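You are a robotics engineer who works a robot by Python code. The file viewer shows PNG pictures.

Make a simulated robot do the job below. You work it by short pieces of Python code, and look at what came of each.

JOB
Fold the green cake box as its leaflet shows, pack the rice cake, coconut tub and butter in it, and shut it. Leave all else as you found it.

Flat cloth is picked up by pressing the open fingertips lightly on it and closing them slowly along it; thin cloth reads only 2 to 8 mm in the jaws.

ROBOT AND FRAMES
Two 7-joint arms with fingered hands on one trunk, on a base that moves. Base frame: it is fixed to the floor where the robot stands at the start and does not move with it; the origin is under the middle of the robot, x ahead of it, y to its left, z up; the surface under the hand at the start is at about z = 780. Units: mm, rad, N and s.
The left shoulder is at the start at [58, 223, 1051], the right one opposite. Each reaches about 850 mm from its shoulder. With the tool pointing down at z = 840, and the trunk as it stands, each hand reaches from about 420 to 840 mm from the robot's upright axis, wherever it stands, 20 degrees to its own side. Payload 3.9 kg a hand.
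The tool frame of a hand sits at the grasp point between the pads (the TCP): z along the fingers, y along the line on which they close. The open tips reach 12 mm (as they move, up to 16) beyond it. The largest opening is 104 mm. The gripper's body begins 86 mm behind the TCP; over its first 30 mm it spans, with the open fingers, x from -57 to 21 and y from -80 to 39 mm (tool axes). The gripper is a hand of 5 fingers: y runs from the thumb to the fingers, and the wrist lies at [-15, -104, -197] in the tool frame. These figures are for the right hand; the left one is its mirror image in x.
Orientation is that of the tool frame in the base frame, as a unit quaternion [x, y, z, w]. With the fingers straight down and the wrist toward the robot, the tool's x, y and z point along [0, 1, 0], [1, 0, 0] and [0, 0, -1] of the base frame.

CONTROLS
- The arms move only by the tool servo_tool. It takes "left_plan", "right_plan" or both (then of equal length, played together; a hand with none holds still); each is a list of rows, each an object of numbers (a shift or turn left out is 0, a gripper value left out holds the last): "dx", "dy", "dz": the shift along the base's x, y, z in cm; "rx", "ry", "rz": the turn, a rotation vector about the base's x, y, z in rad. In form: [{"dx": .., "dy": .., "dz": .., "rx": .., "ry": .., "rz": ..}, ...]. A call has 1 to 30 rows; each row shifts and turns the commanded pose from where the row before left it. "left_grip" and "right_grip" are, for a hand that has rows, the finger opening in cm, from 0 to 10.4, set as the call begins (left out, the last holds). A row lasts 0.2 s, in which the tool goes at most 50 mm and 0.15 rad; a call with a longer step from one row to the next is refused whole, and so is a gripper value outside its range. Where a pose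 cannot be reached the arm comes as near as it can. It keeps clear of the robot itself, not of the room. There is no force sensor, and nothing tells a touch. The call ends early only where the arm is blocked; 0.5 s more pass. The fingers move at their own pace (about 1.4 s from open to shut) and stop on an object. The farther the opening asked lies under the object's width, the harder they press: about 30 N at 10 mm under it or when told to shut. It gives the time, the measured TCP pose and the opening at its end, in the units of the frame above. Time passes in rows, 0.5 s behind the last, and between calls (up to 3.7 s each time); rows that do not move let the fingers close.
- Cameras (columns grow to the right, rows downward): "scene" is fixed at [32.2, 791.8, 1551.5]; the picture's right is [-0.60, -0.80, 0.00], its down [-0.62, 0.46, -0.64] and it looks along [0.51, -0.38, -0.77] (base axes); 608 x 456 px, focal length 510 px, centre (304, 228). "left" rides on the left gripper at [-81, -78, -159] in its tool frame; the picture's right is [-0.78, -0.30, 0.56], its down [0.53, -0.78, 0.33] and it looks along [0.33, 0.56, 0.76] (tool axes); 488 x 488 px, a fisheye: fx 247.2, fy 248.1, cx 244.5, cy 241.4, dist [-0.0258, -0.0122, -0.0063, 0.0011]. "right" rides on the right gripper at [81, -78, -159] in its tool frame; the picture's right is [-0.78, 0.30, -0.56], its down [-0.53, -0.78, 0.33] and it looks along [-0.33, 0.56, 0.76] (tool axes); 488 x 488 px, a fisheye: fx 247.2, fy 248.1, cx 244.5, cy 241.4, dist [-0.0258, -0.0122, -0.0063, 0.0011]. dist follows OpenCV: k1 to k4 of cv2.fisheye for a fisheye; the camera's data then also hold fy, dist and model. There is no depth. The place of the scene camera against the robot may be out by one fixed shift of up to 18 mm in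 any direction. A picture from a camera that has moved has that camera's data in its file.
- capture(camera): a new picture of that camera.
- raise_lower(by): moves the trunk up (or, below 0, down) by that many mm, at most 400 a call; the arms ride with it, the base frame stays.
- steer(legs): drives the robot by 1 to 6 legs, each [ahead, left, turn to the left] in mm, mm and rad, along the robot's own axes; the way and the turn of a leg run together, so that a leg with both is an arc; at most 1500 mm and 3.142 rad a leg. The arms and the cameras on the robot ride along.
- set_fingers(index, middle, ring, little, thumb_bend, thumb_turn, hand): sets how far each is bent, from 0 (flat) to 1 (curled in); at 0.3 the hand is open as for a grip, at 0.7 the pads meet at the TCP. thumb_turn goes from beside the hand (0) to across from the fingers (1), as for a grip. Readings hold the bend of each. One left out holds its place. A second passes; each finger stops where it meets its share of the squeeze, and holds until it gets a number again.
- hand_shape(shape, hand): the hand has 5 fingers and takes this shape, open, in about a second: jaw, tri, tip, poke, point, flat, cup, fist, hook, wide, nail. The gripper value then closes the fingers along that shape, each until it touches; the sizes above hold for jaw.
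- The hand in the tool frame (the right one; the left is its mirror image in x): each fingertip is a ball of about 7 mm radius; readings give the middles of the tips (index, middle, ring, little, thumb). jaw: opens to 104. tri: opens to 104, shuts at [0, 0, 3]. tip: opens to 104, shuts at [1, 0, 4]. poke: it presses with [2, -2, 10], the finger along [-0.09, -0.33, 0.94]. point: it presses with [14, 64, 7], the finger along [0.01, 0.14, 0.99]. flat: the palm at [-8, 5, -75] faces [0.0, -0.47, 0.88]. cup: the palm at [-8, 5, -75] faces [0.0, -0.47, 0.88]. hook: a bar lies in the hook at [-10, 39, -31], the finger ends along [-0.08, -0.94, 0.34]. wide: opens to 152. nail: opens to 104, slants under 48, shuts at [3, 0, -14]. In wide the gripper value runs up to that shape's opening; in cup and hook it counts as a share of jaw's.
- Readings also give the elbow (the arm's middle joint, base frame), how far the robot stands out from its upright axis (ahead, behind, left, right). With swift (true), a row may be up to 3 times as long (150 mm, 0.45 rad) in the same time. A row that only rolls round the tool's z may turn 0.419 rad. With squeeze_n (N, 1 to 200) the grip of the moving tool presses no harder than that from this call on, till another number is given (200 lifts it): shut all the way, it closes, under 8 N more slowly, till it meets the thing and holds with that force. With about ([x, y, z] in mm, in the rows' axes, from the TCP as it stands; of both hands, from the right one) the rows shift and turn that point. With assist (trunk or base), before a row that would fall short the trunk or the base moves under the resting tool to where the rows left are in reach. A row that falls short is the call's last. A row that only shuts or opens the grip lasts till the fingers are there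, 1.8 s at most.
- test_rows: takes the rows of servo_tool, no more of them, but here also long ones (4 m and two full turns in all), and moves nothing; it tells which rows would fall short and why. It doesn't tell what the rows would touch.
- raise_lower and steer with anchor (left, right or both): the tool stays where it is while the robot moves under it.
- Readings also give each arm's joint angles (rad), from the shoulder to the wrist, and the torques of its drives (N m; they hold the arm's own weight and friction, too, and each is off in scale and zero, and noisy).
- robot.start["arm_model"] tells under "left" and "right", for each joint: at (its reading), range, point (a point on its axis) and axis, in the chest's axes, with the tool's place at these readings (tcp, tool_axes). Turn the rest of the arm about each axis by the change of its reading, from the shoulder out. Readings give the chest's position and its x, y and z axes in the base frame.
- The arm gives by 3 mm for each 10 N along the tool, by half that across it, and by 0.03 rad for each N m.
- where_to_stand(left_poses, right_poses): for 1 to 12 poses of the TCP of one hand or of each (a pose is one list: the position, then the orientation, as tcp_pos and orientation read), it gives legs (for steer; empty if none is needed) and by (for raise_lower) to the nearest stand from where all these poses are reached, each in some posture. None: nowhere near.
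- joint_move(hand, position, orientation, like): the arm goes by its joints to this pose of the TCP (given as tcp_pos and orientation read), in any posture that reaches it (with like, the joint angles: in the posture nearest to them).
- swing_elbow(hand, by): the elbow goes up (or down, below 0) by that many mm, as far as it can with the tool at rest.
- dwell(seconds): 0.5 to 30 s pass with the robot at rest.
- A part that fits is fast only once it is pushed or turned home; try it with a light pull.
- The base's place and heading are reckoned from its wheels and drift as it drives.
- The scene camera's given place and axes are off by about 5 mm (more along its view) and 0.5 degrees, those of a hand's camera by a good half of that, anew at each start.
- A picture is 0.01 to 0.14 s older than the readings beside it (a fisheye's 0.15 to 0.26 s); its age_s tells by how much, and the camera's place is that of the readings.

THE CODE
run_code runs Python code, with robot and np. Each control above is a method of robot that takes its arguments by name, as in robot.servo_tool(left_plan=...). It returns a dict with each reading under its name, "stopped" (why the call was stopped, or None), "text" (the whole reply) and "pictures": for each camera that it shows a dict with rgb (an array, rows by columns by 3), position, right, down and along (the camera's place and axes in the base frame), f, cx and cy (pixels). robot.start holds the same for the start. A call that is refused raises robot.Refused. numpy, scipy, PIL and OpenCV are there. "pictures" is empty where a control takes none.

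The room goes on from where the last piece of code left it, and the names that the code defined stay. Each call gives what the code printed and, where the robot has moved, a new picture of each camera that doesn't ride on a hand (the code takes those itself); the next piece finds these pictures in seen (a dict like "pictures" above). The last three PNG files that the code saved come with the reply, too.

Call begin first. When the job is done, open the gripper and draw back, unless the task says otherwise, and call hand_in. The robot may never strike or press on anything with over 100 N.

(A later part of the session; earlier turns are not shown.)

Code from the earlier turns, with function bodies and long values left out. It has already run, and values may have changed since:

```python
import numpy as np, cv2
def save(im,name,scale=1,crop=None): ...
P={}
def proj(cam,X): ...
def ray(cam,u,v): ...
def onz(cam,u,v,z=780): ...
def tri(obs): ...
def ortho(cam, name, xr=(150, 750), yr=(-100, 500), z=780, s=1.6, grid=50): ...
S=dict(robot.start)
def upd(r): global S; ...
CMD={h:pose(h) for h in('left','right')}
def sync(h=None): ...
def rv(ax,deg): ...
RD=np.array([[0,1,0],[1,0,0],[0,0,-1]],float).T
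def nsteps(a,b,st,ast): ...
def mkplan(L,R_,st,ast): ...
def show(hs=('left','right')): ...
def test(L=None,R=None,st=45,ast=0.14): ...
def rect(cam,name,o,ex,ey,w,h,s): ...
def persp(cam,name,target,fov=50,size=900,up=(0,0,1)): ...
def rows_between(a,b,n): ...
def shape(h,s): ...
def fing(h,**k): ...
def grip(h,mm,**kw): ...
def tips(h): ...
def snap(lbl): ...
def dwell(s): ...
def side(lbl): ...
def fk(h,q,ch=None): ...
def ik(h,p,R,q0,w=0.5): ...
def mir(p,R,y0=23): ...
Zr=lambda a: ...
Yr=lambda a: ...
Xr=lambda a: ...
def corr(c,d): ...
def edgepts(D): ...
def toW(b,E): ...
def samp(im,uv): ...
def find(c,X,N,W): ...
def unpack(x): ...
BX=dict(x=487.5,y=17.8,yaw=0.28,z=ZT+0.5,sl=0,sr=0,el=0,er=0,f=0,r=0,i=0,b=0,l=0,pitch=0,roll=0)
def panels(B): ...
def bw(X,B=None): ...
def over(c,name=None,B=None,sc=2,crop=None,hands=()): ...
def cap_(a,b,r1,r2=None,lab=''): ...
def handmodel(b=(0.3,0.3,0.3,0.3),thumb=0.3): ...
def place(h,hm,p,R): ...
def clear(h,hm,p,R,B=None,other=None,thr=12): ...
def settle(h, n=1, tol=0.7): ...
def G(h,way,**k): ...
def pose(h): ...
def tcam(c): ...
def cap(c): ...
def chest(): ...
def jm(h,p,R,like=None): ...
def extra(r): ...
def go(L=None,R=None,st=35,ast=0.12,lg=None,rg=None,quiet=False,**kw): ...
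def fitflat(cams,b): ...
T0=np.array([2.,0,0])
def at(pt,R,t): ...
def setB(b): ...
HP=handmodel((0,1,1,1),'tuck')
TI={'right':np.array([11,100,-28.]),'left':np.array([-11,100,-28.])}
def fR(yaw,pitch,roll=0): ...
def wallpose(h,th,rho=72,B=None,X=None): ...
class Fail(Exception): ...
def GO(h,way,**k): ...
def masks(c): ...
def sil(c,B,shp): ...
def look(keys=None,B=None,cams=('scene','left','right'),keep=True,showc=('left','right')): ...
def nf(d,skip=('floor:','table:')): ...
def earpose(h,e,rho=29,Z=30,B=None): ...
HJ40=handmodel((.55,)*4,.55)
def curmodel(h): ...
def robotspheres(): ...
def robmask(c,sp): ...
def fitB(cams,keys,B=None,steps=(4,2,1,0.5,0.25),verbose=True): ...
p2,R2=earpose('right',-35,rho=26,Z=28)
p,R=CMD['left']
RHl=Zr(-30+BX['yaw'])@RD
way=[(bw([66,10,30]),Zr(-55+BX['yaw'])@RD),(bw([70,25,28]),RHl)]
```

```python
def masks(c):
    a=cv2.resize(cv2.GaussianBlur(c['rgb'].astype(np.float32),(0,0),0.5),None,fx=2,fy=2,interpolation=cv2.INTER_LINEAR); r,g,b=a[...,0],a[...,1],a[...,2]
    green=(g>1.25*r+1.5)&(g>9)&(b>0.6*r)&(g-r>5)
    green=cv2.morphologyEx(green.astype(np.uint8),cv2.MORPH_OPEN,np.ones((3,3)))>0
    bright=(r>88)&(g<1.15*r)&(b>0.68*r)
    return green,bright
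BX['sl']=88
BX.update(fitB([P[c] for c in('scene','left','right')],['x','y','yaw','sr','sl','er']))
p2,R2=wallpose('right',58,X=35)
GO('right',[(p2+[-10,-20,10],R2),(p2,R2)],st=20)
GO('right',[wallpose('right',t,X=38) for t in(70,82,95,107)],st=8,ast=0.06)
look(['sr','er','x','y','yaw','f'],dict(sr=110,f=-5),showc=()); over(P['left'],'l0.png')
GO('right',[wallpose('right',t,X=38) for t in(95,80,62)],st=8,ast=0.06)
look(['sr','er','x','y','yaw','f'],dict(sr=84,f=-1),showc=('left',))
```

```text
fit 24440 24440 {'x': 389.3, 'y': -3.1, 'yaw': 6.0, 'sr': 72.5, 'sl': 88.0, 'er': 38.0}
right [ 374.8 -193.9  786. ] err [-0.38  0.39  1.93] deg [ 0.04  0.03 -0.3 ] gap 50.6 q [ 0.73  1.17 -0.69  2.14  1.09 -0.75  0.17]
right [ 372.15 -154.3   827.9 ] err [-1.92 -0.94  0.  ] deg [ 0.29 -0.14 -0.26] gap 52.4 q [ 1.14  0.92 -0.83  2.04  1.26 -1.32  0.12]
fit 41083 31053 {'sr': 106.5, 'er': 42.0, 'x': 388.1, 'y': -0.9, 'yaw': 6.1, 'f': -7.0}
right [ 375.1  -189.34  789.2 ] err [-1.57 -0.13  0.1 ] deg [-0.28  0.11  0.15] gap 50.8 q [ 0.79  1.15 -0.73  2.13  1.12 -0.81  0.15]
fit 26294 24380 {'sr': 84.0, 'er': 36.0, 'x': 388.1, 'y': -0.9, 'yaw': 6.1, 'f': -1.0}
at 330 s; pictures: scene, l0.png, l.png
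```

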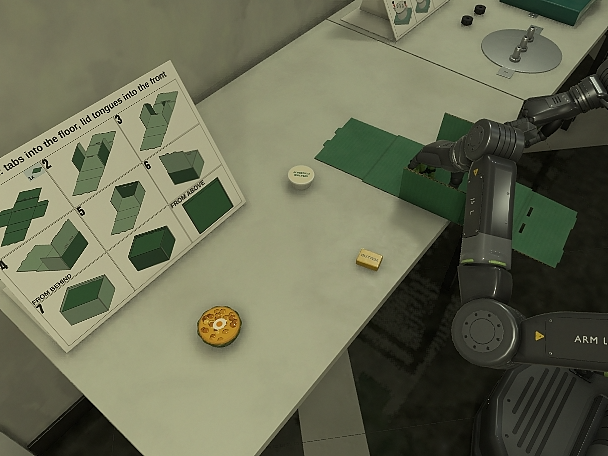

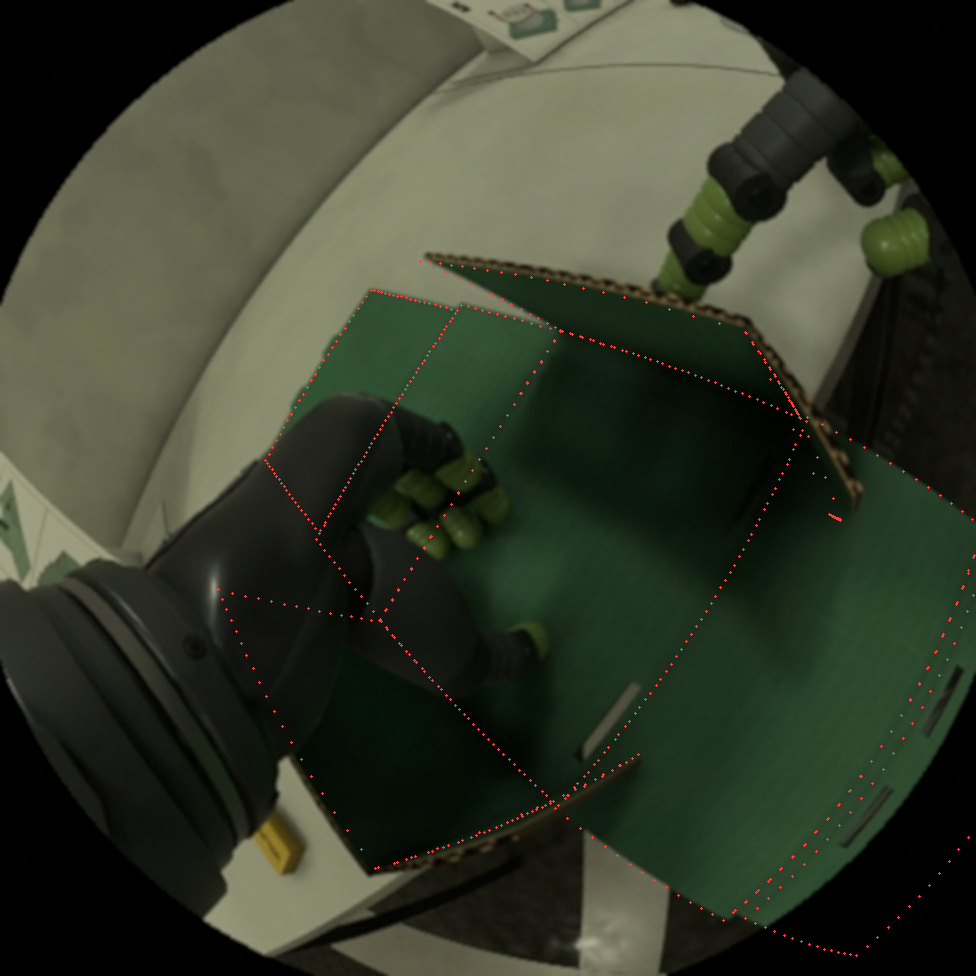

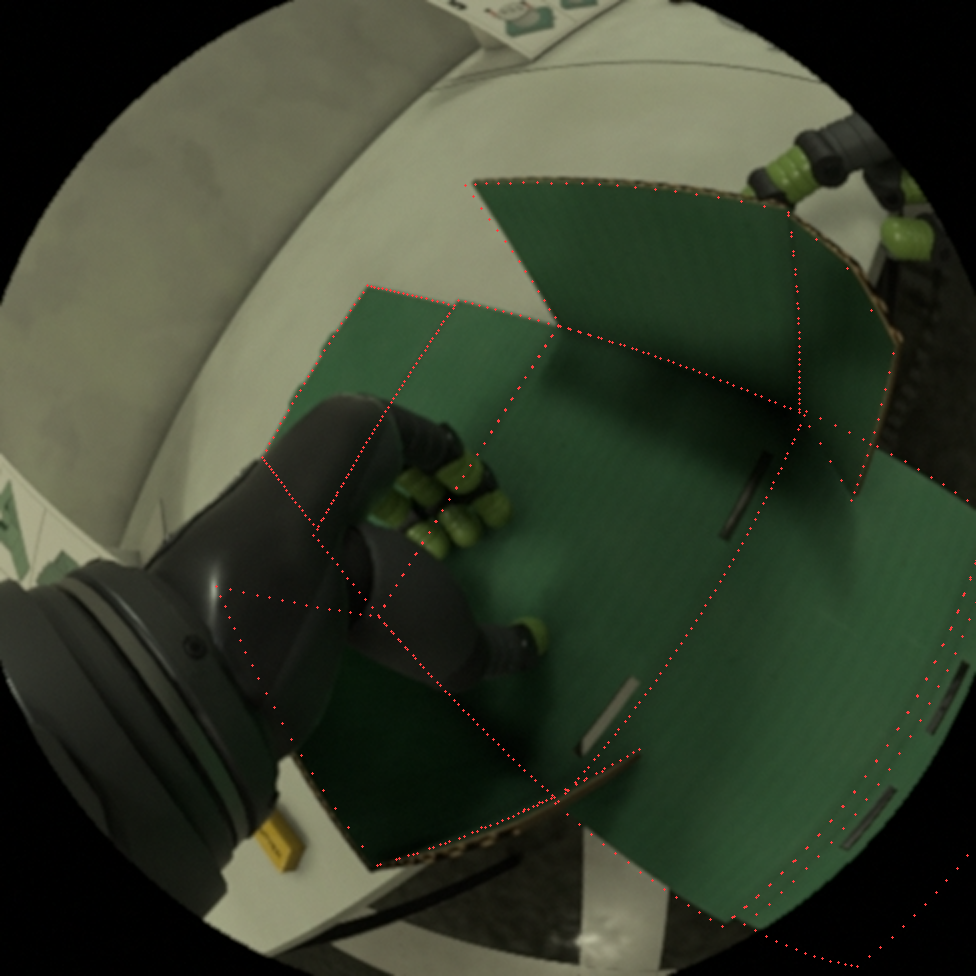

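```python
GO('right',[wallpose('right',t,X=38) for t in(80,95,107,115)],st=8,ast=0.06)
look(['sr','x','y','yaw','f'],dict(sr=114,f=-10),showc=())
GO('right',[wallpose('right',t,X=38) for t in(100,85,68)],st=8,ast=0.06)
look(['sr','er','x','y','yaw','f'],dict(sr=88,f=-2),showc=('left',))
```

```text
right [ 369.21 -142.44  830.5 ] err [-3.28  0.84 -0.87] deg [-0.2  -0.03 -0.45] gap 52.6 q [ 1.19  0.85 -0.86  2.01  1.26 -1.42  0.14]
fit 41341 28766 {'sr': 116.5, 'x': 386.6, 'y': 2.1, 'yaw': 5.7, 'f': -15.0}
right [ 371.04 -182.87  796.5 ] err [-2.73 -0.34  0.36] deg [-0.27  0.19  0.13] gap 50.2 q [ 0.82  1.13 -0.72  2.14  1.15 -0.88  0.14]
fit 32627 25255 {'sr': 85.2, 'er': 36.0, 'x': 386.3, 'y': 2.1, 'yaw': 5.3, 'f': -2.2}
at 335 s; pictures: scene, l.png
```

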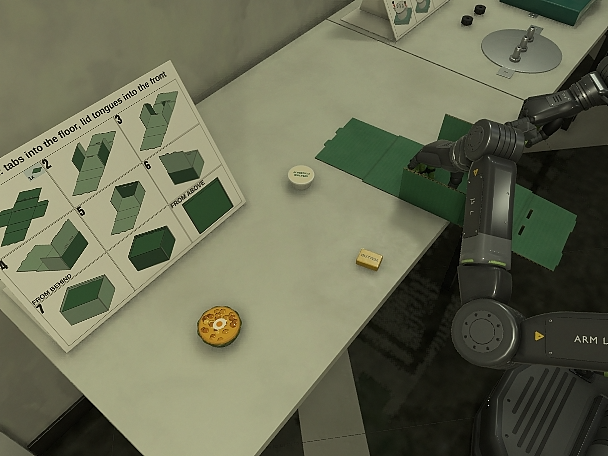

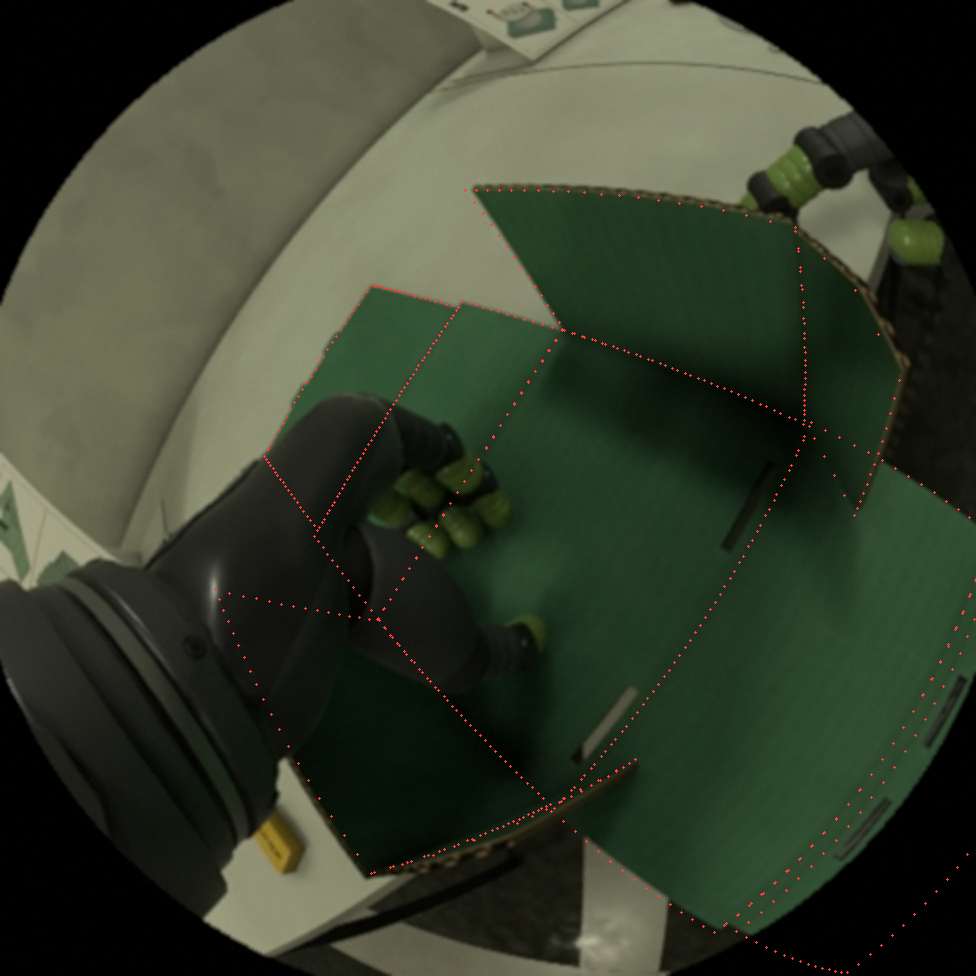

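```python
p,R=CMD['right']; GO('right',[(p+[-45,-25,10],R)],quiet=True)
p,R=CMD['left']; GO('left',[(p+[0,0,18],R)],st=6,quiet=True)
RHl=Zr(-90+BX['yaw'])@RD
GO('left',[(bw([66,5,28]),Zr(-58+BX['yaw'])@RD),(bw([64,-20,26]),RHl)],st=15,lg=50)
GO('left',[(bw([64,-24,18]),RHl),(bw([64,-24,7.5]),RHl)],st=6)
look(['sr','er','x','y','yaw'],showc=())
p2,R2=earpose('right',5,rho=23,Z=30)
GO('right',[(p2+[-12,-15,10],R2),(p2,R2)],st=20)
GO('right',[earpose('right',e,rho=r_,Z=30) for e,r_ in((25,23),(45,22),(65,21),(85,19))],st=5,ast=0.06)
print(S['right_fingertips'][0])
look(['sr','x','y','yaw'],dict(er=85),showc=('left',))
```

```text
left [453.6 -11.5 808.3] err [1.73 0.38 1.5 ] deg [ 0.23 -0.02  0.12] gap 50.3 q [ 1.29  0.19 -0.88  1.29  1.31 -1.42 -0.62]
left [453.78 -16.59 794.9 ] err [ 1.54 -0.73  6.6 ] deg [ 0.11 -0.01  0.12] gap 50.6 q [ 1.28  0.18 -0.89  1.27  1.3  -1.4  -0.64]
fit 26221 23531 {'sr': 83.2, 'er': 37.0, 'x': 387.8, 'y': 2.6, 'yaw': 5.6}
right [ 330.48 -179.82  782.8 ] err [-3.2   3.42  0.  ] deg [-0.11  0.04  0.02] gap 50.2 q [ 0.93  1.08 -0.77  2.09  1.4  -1.14 -0.2 ]
right [ 301.46 -122.35  781.8 ] err [-2.3  -0.32 -1.  ] deg [0.16 0.02 0.01] gap 49.3 q [ 0.91  0.9  -0.86  2.39  0.79 -1.43  0.72]
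[9.8, 94.6, -22.2]
fit 29322 28617 {'sr': 84.0, 'x': 387.8, 'y': 2.6, 'yaw': 5.2}
at 347 s; pictures: scene, l.png
```

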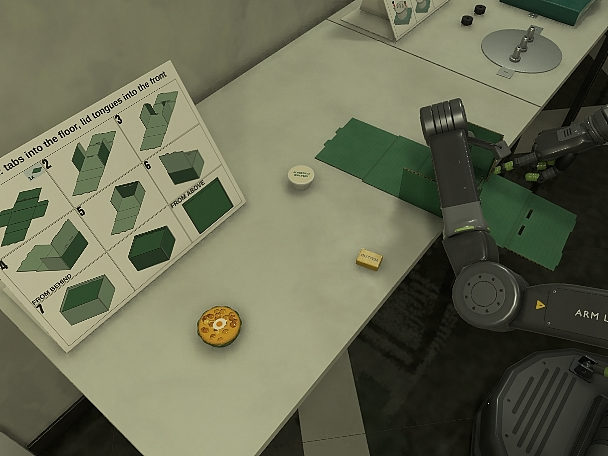

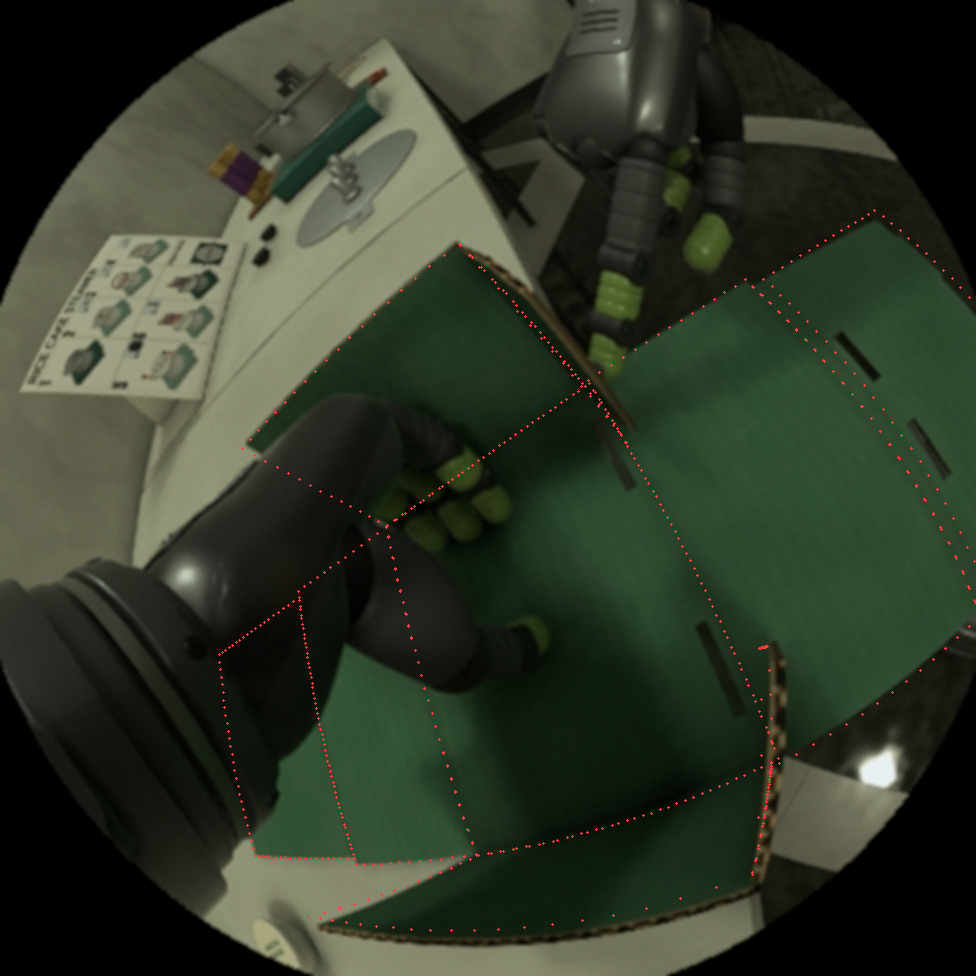

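```python
pa=CMD['right']
GO('right',[earpose('right',e,rho=r_,Z=30) for e,r_ in((98,19),(110,19))],st=4,ast=0.05)
print(S['right_fingertips'][0])
look(['sr','x','y','yaw'],dict(er=100),showc=()); over(P['left'],'l0.png')
GO('right',[pa,(pa[0]+[-18,-10,8],pa[1])],st=5,ast=0.06)
look(['sr','er','x','y','yaw'],dict(er=68),showc=('left','right'))
```

```text
right [300.44 -98.61 782.9 ] err [-1.55  1.6   0.1 ] deg [ 0.16  0.16 -0.05] gap 52.7 q [ 0.93  0.74 -0.92  2.4   0.61 -1.66  0.96]
[4.2, 96.1, -27.3]
fit 35310 30919 {'sr': 78.5, 'x': 386.6, 'y': 3.1, 'yaw': 5.6}
right [ 283.39 -132.91  791.3 ] err [-2.37 -0.88  0.5 ] deg [-0.07 -0.09 -0.2 ] gap 50.4 q [ 0.89  0.95 -0.82  2.46  0.81 -1.44  0.74]
fit 28633 25846 {'sr': 75.2, 'er': 68.5, 'x': 386.6, 'y': 2.6, 'yaw': 5.4}
at 352 s; pictures: scene, l0.png, l.png, r.png
```

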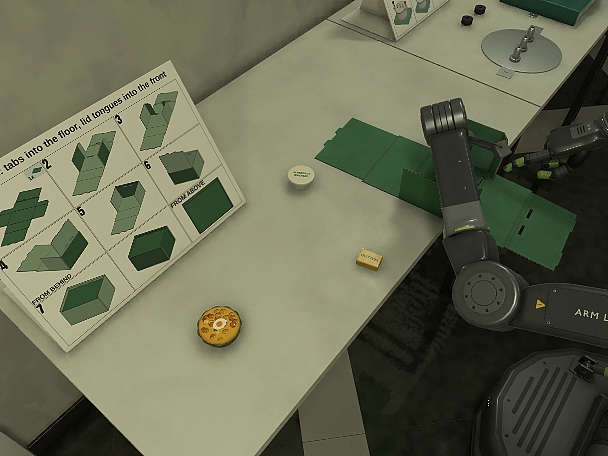

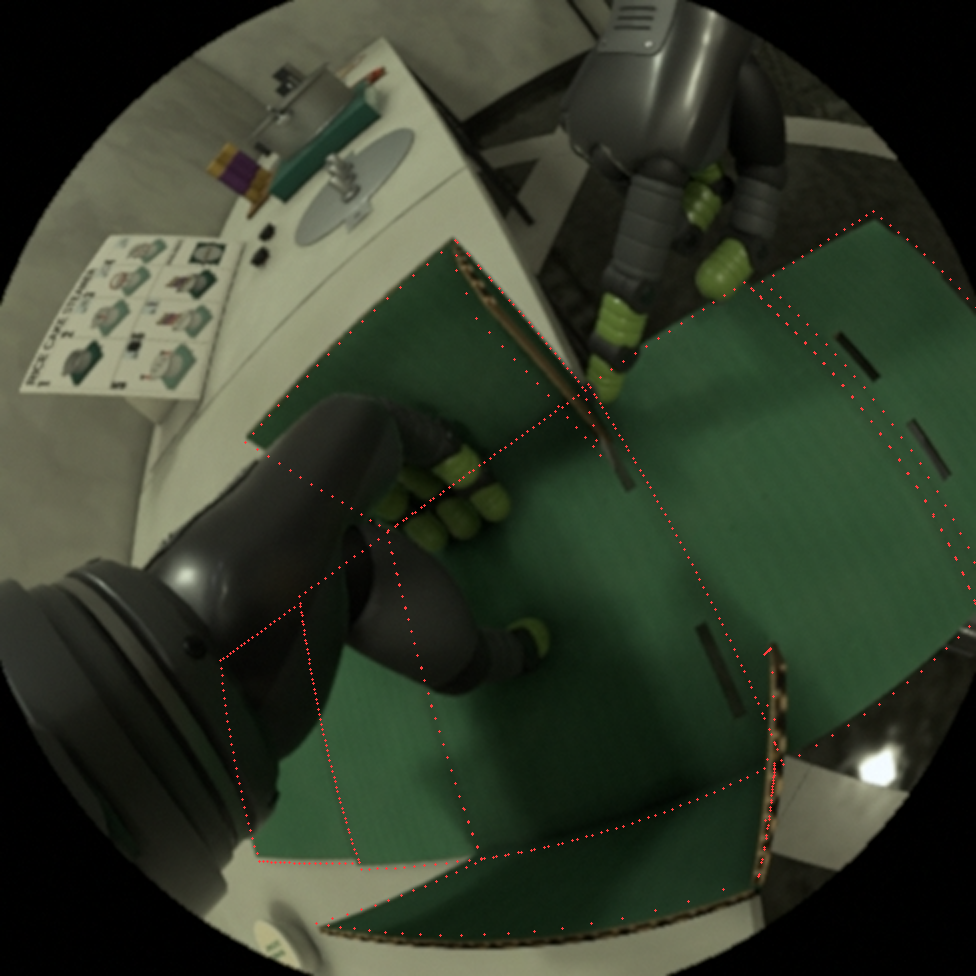

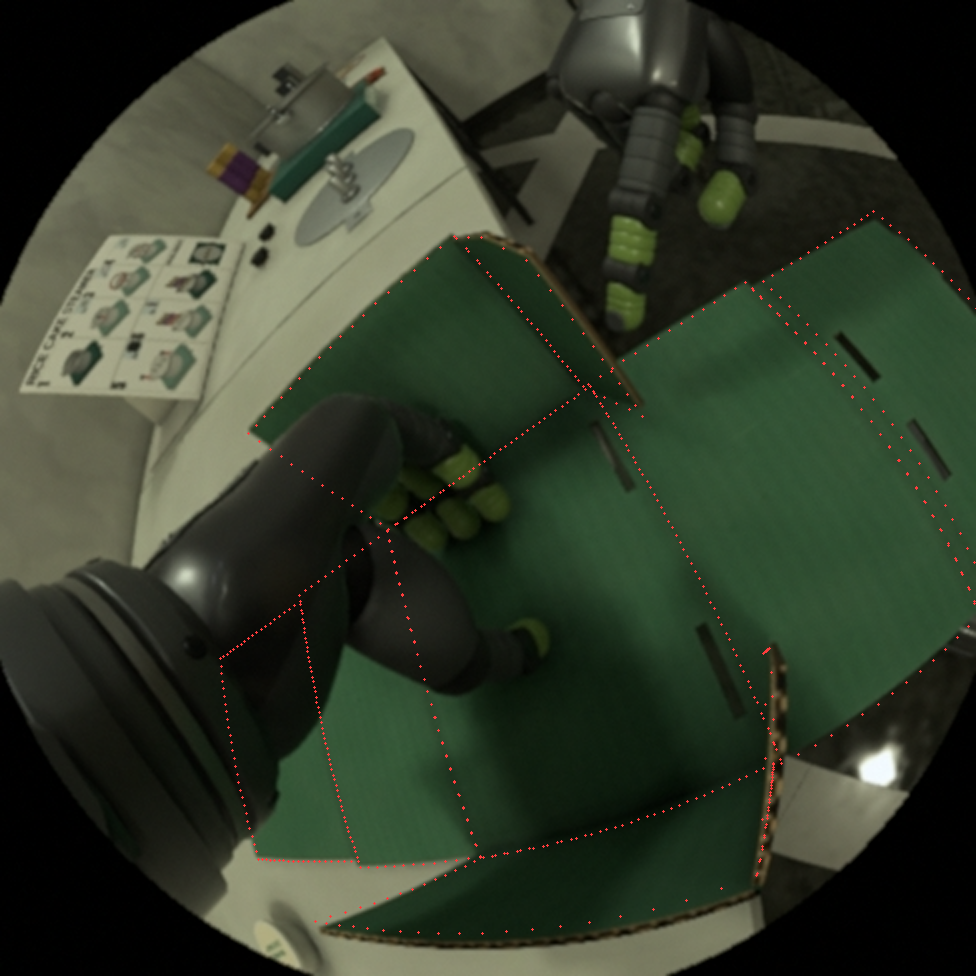

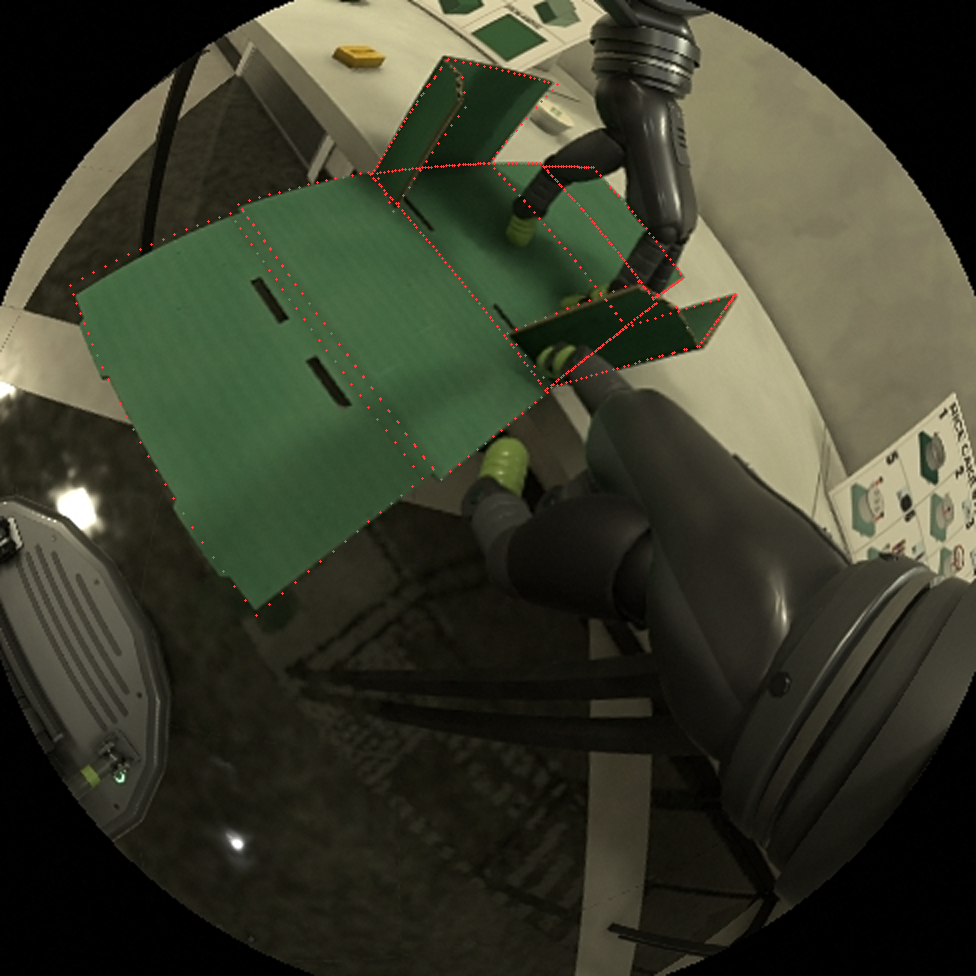

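```python
p,R=CMD['right']; GO('right',[(p+[0,-70,50],Zr(20)@R),([300,-270,880],Zr(70)@RD)])
p,R=CMD['left']; GO('left',[(p+[0,0,12],R),(p+[0,12,25],R)],st=5,quiet=True); GO('left',[(p+[0,15,125],R),([400,170,920],Zr(-70)@RD)])
r=upd(robot.steer(legs=[[50,0,0]])); sync(); show(); print(S['robot x, y, heading'],chest()[0])
shape('left','tip'); grip('left',44); dwell(1); print(S['left_fingertips'],S['left_bend'])
def reg(keys=('x','y','yaw')):
    cs=[cap(c) for c in('scene','left','right')]
    a=fitB(cs[:1],keys); b=fitB(cs[1:],keys); print('scene-hand',{k:round(float(a[k]-b[k]),2) for k in keys}); return a,b
a,b=reg()
over(P['left'],'l.png',b);over(P['right'],'r.png',b)
```

```text
right [ 298.11 -269.26  879.9 ] err [-1.89  0.74 -0.1 ] deg [ 0.19 -0.18 -0.11] gap 50.6 q [ 0.96  1.33 -0.54  2.03  1.9  -1.33 -0.61]
left [402.5  169.31 919.5 ] err [ 2.5  -0.69 -0.5 ] deg [0.   0.   0.05] gap 50.5 q [ 1.29  0.65 -0.62  1.75  1.5  -1.64 -0.33]
left [450.74 170.64 920.8 ] err [0. 0. 0.] deg [0. 0. 0.] gap 50.5 q [ 1.3   0.65 -0.62  1.75  1.5  -1.64 -0.32]
right [ 347.54 -267.71  879.6 ] err [0. 0. 0.] deg [0. 0. 0.] gap 50.6 q [ 0.96  1.33 -0.54  2.04  1.9  -1.33 -0.61]
[-64.5, 4.3, 0.242] [ -37.4    20.17 1045.5 ]
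[[0.2, 30.3, 3.9], [9.3, -4.1, -46.6], [24.8, -6.5, -55.4], [36.5, -7.8, -62.2], [0.9, -30.4, 3.7]] [0.52, 0.93, 0.95, 0.96, 0.53, 1.0]
fit 7092 6957 {'x': 387.6, 'y': 1.6, 'yaw': 5.2}
fit 9570 8730 {'x': 389.1, 'y': 1.9, 'yaw': 5.0}
scene-hand {'x': -1.5, 'y': -0.25, 'yaw': 0.2}
at 363 s; pictures: scene, l.png, r.png
```

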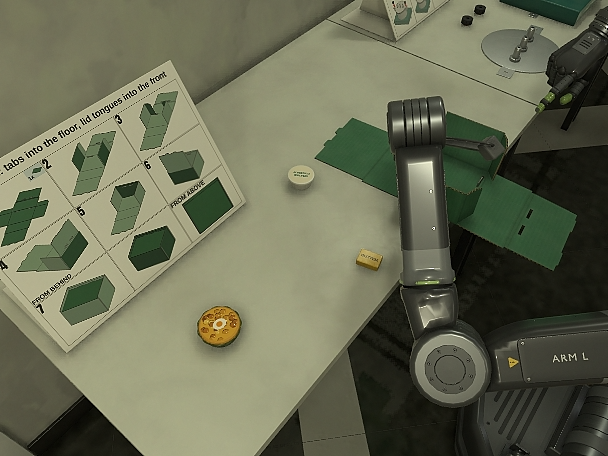

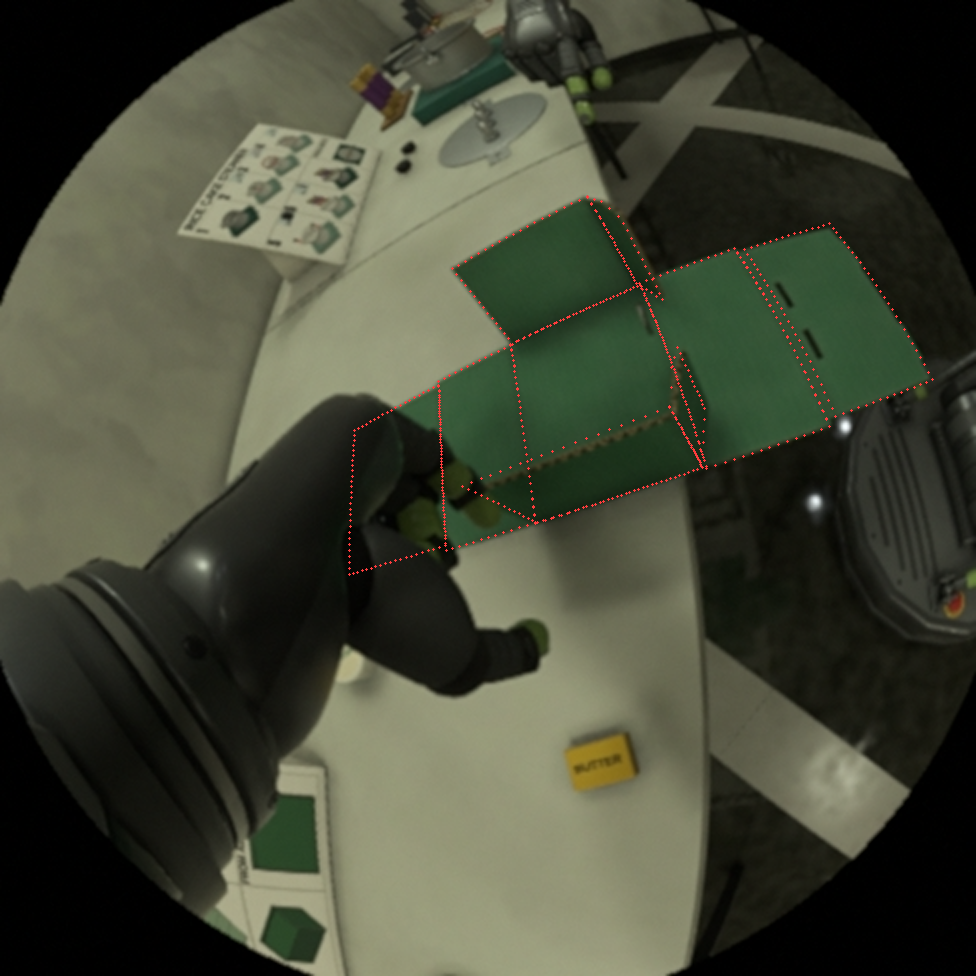

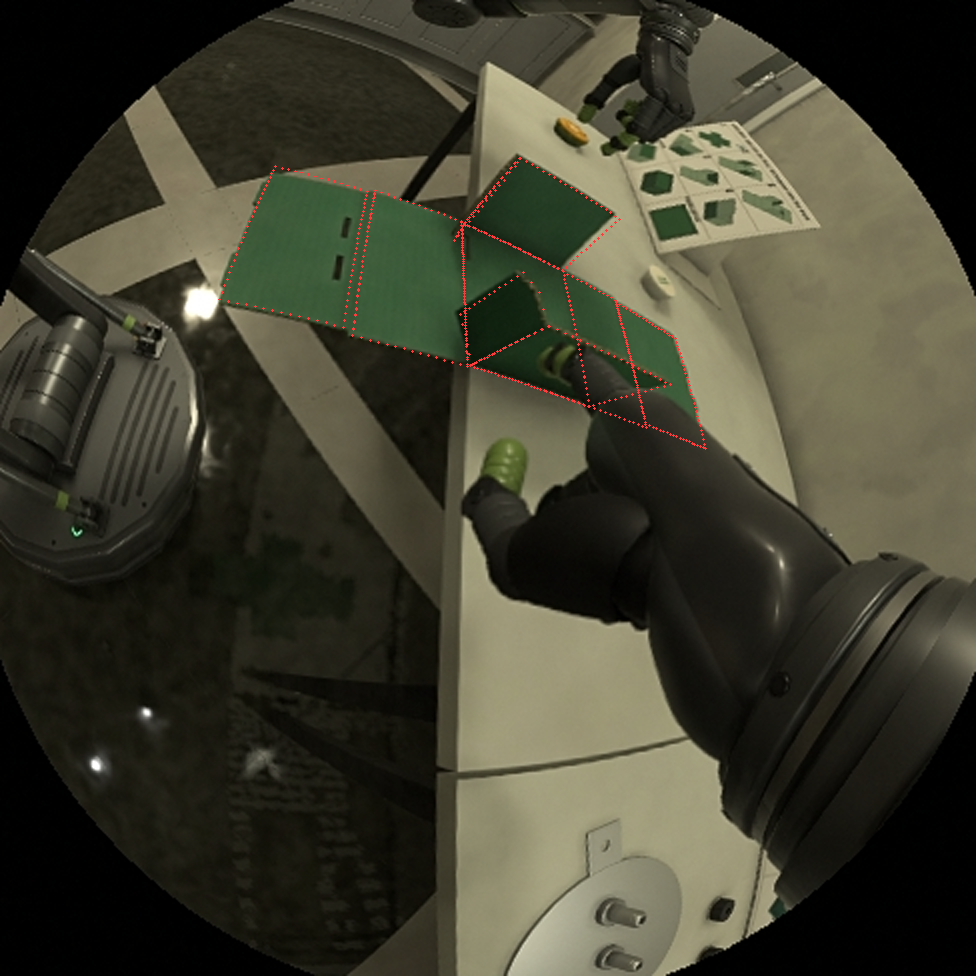

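```python
T0=T0+[-1,0,0]; sync()
look(['sl','sr','el','er','x','y','yaw','f'],showc=())
HT=handmodel((.53,.95,.95,.95),.53)
res=[]
for yaw in(-80,-90,-100):
  for roll in(10,20,28):
    for X in(70,80,90):
      for Y in(0,12,24):
        R=Zr(BX['yaw'])@Yr(roll)@Zr(yaw)@RD; p=bw([X,Y,14]); worst={}
        for r_ in(0,15,25,33):
            d=nf(clear('left',HT,p,R,B=dict(BX,f=90,r=r_,i=r_,sl=90,sr=92,el=90,er=90),thr=40))
            for k,v in d.items():
                if not k.startswith(('floor','table')): worst[k]=min(v,worst.get(k,99))
        q,e=ik('left',p,R,np.array([1.3,0.3,-0.85,1.2,1.4,-1.4,-0.7]))
        w=sorted(worst.items(),key=lambda t:t[1])[:3]
        if e<1 and q[3]>0.6 and w[0][1]>=8: res.append((X,w[0][1],yaw,roll,Y,w,q))
for r in sorted(res,key=lambda t:(t[0],-t[1]))[:14]: print(r)
```

```text
fit 16056 14641 {'sl': 88.8, 'sr': 78.5, 'el': 70.0, 'er': 71.5, 'x': 386.6, 'y': 1.4, 'yaw': 5.0, 'f': -2.2}
(70, 20, -100, 28, 0, [('sl:wrist', 20), ('i:cam', 20), ('i:palm', 22)], array([ 1.32,  0.1 , -0.82,  0.88,  1.65, -1.73, -0.81]))
(70, 15, -100, 28, 12, [('sl:wrist', 15), ('i:palm', 22), ('sl:thumb', 24)], array([ 1.31,  0.13, -0.82,  0.9 ,  1.66, -1.74, -0.8 ]))
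(70, 13, -90, 28, 12, [('sl:wrist', 13), ('i:cam', 13), ('i:palm', 19)], array([ 1.28,  0.18, -0.84,  1.04,  1.62, -1.65, -0.6 ]))
(70, 12, -100, 28, 24, [('sl:thumb', 12), ('sl:wrist', 13), ('sl:palm', 17)], array([ 1.3 ,  0.15, -0.81,  0.93,  1.67, -1.75, -0.8 ]))
(70, 11, -80, 28, 24, [('i:cam', 11), ('sl:thumb', 12), ('sl:wrist', 13)], array([ 1.26,  0.25, -0.86,  1.17,  1.57, -1.6 , -0.39]))
(70, 11, -90, 28, 24, [('sl:thumb', 11), ('sl:wrist', 12), ('sl:palm', 16)], array([ 1.28,  0.21, -0.83,  1.06,  1.63, -1.66, -0.6 ]))
(70, 10, -90, 28, 0, [('i:cam', 10), ('sl:wrist', 18), ('i:palm', 19)], array([ 1.29,  0.15, -0.84,  1.01,  1.61, -1.64, -0.59]))
(70, 9, -80, 28, 0, [('i:cam', 9), ('i:palm', 14), ('sl:wrist', 18)], array([ 1.28,  0.2 , -0.87,  1.13,  1.55, -1.58, -0.38]))
(70, 9, -80, 28, 12, [('i:cam', 9), ('sl:wrist', 14), ('i:palm', 14)], array([ 1.27,  0.23, -0.86,  1.15,  1.56, -1.59, -0.39]))
(70, 8, -100, 20, 12, [('i:palm', 8), ('i:cam', 11), ('sl:wrist', 17)], array([ 1.28,  0.19, -0.85,  1.09,  1.62, -1.65, -0.78]))
(70, 8, -100, 20, 24, [('i:palm', 8), ('sl:thumb', 12), ('sl:wrist', 15)], array([ 1.27,  0.22, -0.84,  1.11,  1.63, -1.66, -0.78]))
(80, 24, -100, 28, 0, [('i:cam', 24), ('sr:index', 25), ('b:ring', 25)], array([ 1.35,  0.07, -0.81,  0.79,  1.63, -1.74, -0.85]))
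(80, 22, -100, 28, 12, [('sl:wrist', 22), ('sl:thumb', 24), ('b:ring', 25)], array([ 1.33,  0.1 , -0.81,  0.82,  1.64, -1.75, -0.85]))
(80, 18, -90, 28, 12, [('sl:wrist', 18), ('i:cam', 20), ('sl:thumb', 23)], array([ 1.31,  0.16, -0.83,  0.97,  1.61, -1.66, -0.64]))
at 363 s; pictures: none, as the robot has not moved
```

```python
RHl=Zr(BX['yaw'])@Yr(20)@Zr(-95)@RD
GO('left',[(bw([80,12,135]),RHl)]); GO('left',[(bw([80,12,28]),RHl)],st=20)
for z in(18,14,11,8):
    GO('left',[(bw([80,12,z]),RHl)],quiet=True,st=6); print(z,pose('left')[0]-CMD['left'][0],np.array(S['left_joint torques']),np.array(S['left_fingertips'])[[0,4]].ravel())
p2,R2=wallpose('right',60,X=38)
GO('right',[(p2+[-10,-25,15],R2),(p2,R2)],st=25)
GO('right',[wallpose('right',t,X=38) for t in(75,88,98)],st=8,ast=0.06)
look(['sr','x','y','yaw','f'],dict(sr=98,f=-6),showc=())
GO('right',[wallpose('right',t,X=38) for t in(85,68)],st=8,ast=0.06)
look(['sr','x','y','yaw','f'],dict(sr=85,f=-2),showc=('left',))
def frontpose(t,B=None):
    # t 0..90 raises the front wall, beyond 90 bends the inner flap over
    if t<=90:
        a=np.radians(t); d=np.array([-np.cos(a),np.sin(a)]); n=np.array([-np.sin(a),-np.cos(a)]); q=160*d+9.5*n
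    else:
        g=np.radians(t-90); q=np.array([0,91])+7.3*np.array([np.sin(g/2),np.cos(g/2)])+62*np.array([np.sin(g),np.cos(g)])+9.5*np.array([-np.cos(g),np.sin(g)])
    Y=np.interp(t,[0,45,90,150],[-48,-40,-20,-20])
    R=Zr((B or BX)['yaw'])@fR(np.interp(t,[0,45,90,150],[80,70,50,40]),np.interp(t,[0,45,90,150],[-3,-3,5,25]))
    return at(bw([q[0],Y,q[1]],B),R,TI['right'])
oth=place('left',HT,*pose('left'))
for t in(0,15,30,45,60,75,90,105,120,135,150):
    Bt=dict(BX,f=min(t,90),r=max(0,t-90)/2,i=max(0,t-90)/2,el=90,er=90)
    print(t,clear('right',HP,*frontpose(t),B=Bt,other=oth,thr=14),[k for k in clear('left',HT,*pose('left'),B=Bt,thr=6) if k[0] in 'ifr' and k[:2]!='fl'])
p,R=frontpose(-10)
test(R=[(p+[40,-90,110],R),(p+[0,-80,0],R)]+[frontpose(t) for t in(-10,15,30,45,60,75,90,120,150)])
```

```text
left [460.68  21.94 915.1 ] err [-4.52  1.63 -0.7 ] deg [-0.05  0.01 -0.27] gap 43.3 q [ 1.48  0.2  -0.81  1.12  1.7  -1.74 -0.54]
left [462.48  20.46 808.8 ] err [-2.72  0.16  0.  ] deg [-0.23  0.05  0.01] gap 43.3 q [ 1.35  0.23 -0.94  1.1   1.68 -1.58 -0.69]
18 [-0.49 -0.81 -0.4 ] [16.1  -0.2   6.09  5.38  0.47  0.25 -0.05] [ -0.1  29.2   4.1   0.9 -30.4   3.7]
14 [0.87 0.09 2.6 ] [14.91 -0.85  4.65  4.34  0.26  0.14 -0.18] [ -0.1  29.2   4.1   0.9 -30.4   3.7]
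11 [0.87 0.09 5.3 ] [12.15 -0.86  2.51  3.71 -0.02  0.03 -0.25] [ -0.1  29.2   4.1   0.9 -30.4   3.7]
8 [ 1.21 -0.2   8.5 ] [ 9.95 -0.85  0.75  2.76 -0.34 -0.1  -0.44] [ -0.1  29.2   4.1  -1.3 -30.2   3.1]
right [ 370.32 -190.05  786.4 ] err [-2.67 -0.88 -0.22] deg [ 0.05  0.22 -0.06] gap 50.6 q [ 0.62  1.32 -0.68  2.31  1.01 -0.69  0.32]
right [ 368.49 -158.79  823.  ] err [-2.29 -0.41  0.57] deg [-0.38 -0.1  -0.2 ] gap 49.5 q [ 0.98  1.06 -0.74  2.26  1.22 -1.23  0.21]
fit 22651 18754 {'sr': 97.5, 'x': 387.3, 'y': 3.9, 'yaw': 5.4, 'f': -6.5}
right [ 370.13 -180.83  796.5 ] err [-3.78  0.2   0.36] deg [-0.02 -0.08 -0.12] gap 50.6 q [ 0.7   1.25 -0.68  2.31  1.07 -0.82  0.27]
fit 24205 19339 {'sr': 86.0, 'x': 385.6, 'y': 1.9, 'yaw': 5.4, 'f': -3.5}
0 {'i:index': -3, 'i:index_tip': -1} []
15 {'i:index': -1, 'i:index_tip': 0} []
30 {'i:index_tip': 1, 'i:index': 1} []
45 {'i:index_tip': 2, 'i:index': 3} []
60 {'i:index_tip': 2, 'i:index': 5} []
75 {'i:index_tip': 2, 'i:index': 8} []
90 {'i:index_tip': 2, 'i:index': 11} []
105 {'i:index_tip': 2, 'i:index': 13} []
120 {'i:index_tip': 2, 'i:index': 14} []
135 {'i:index_tip': 2} []
150 {'i:index_tip': 2} []
every row is in reach
right fingertips at the last pose, as now bent (base frame): [[425.0, 89.0, 914.0], [389.0, -13.0, 931.0], [400.0, -23.0, 937.0], [410.0, -31.0, 941.0], [386.0, 37.0, 907.0]]
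at 374 s; pictures: scene, l.png
```

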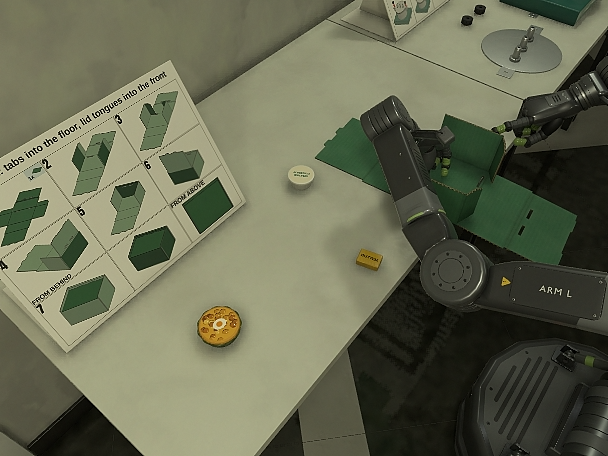

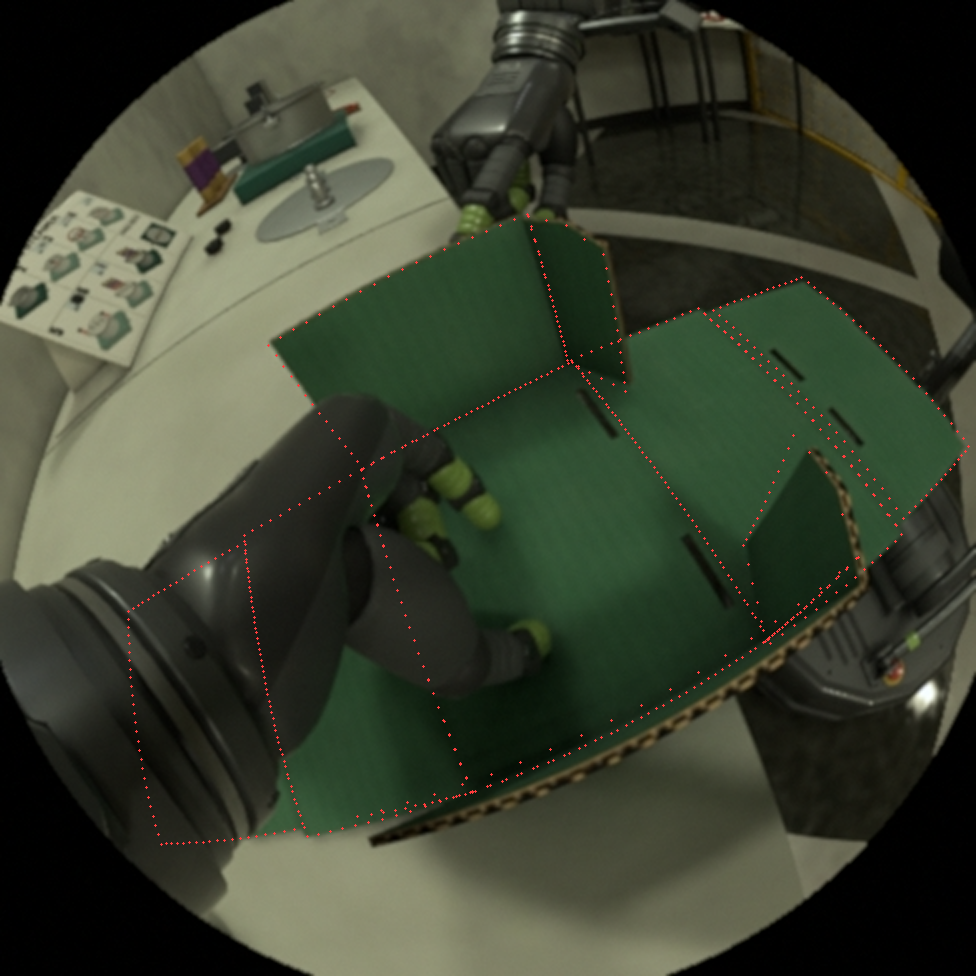

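```python
BX['sl']=83; BX['x']=386.5
p,R=CMD['right']; GO('right',[(p+[-30,-50,10],R)],quiet=True)
p,R=frontpose(-12)
GO('right',[(p+[40,-110,90],R),(p+[0,-90,0],R),(p,R)],st=25)
print(tips('right')[0])
GO('right',[frontpose(t) for t in(-3,8,18,28,38,50)],st=14,ast=0.06)
look(['x','y','yaw','f','r','pitch'],dict(f=48),showc=('left','right'))
```

```text
right [ 237.89 -125.8   654.7 ] err [-5.08 -0.23 -2.11] deg [-0.02 -0.11 -0.07] gap 50.5 q [ 0.41  1.19 -1.    1.94  2.58 -0.67 -1.99]
[232.14 -61.8  730.69]
right [ 268.69 -112.52  815.6 ] err [-3.24 -0.35 -1.24] deg [ 0.1  -0.26  0.19] gap 52.1 q [ 0.59  1.46 -0.87  2.36  2.48 -0.36 -1.42]
fit 29412 20564 {'x': 385.5, 'y': 5.9, 'yaw': 5.2, 'f': 48.0, 'r': 6.5, 'pitch': -3.2}
at 383 s; pictures: scene, l.png, r.png
```

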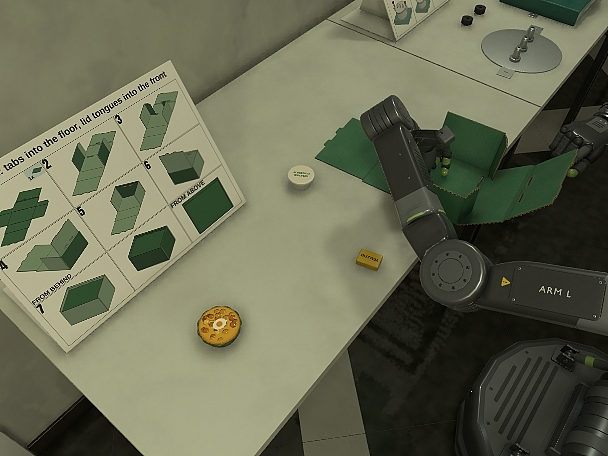

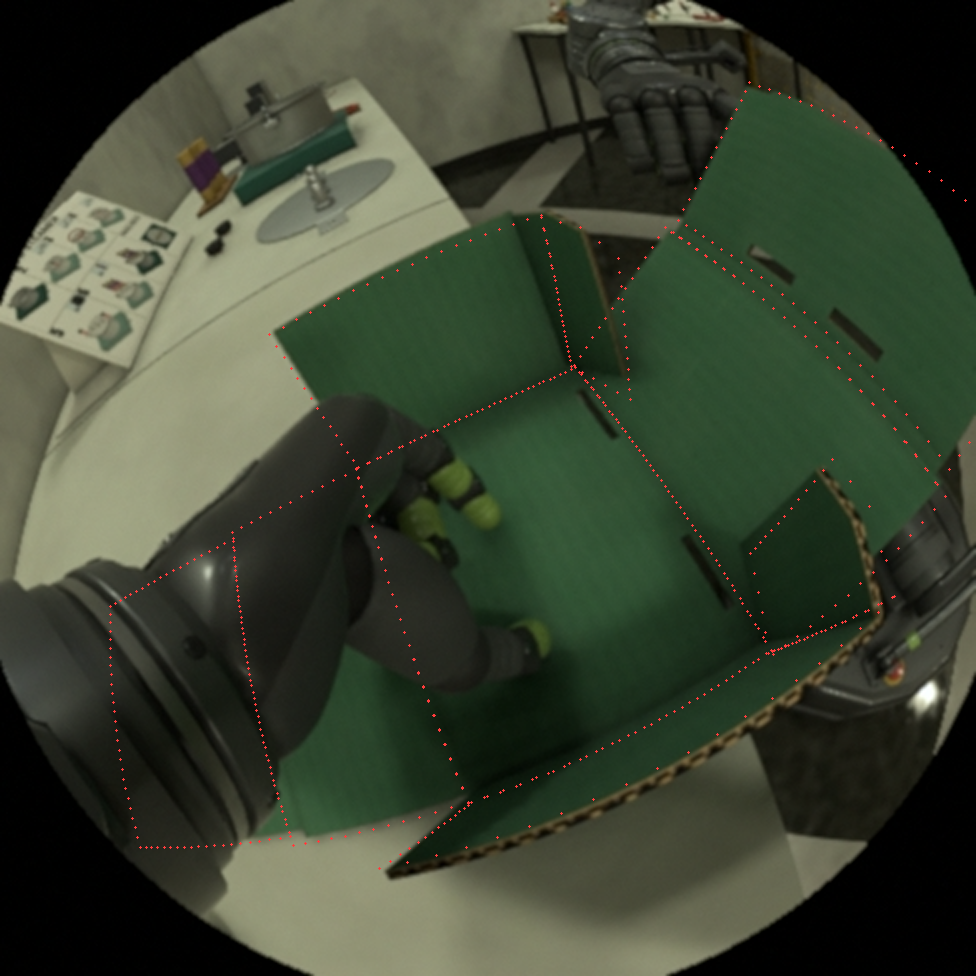

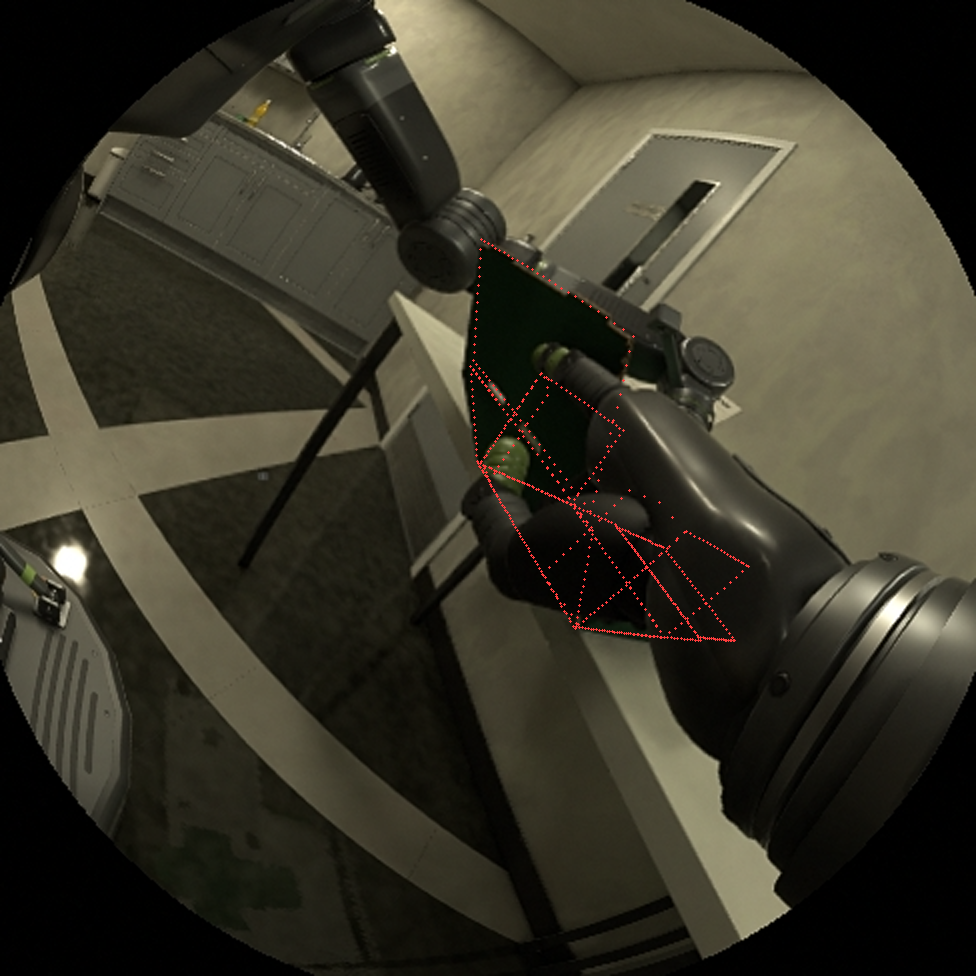

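```python
BX.update(pitch=0,x=386.5,y=2.5,yaw=5.4)
BX.update(fitB([P[c] for c in('scene','left','right')],['f','r','sl','sr']))
GO('right',[frontpose(t) for t in(58,66,76)],st=12,ast=0.06)
look(['f','r','sl','sr'],dict(f=70,el=80,er=80),showc=('left','scene'))
```

```text
fit 31857 12371 {'f': 43.0, 'r': 8.5, 'sl': 80.8, 'sr': 77.5}
right [313.65 -96.57 858.7 ] err [-3.08  0.1  -0.18] deg [-0.05 -0.49  0.04] gap 59.2 q [ 1.01  1.37 -1.06  2.44  1.42 -0.36 -0.12]
fit 21150 19458 {'f': 70.0, 'r': 7.5, 'sl': 80.5, 'sr': 73.8}
at 386 s; pictures: scene, l.png, s.png
```

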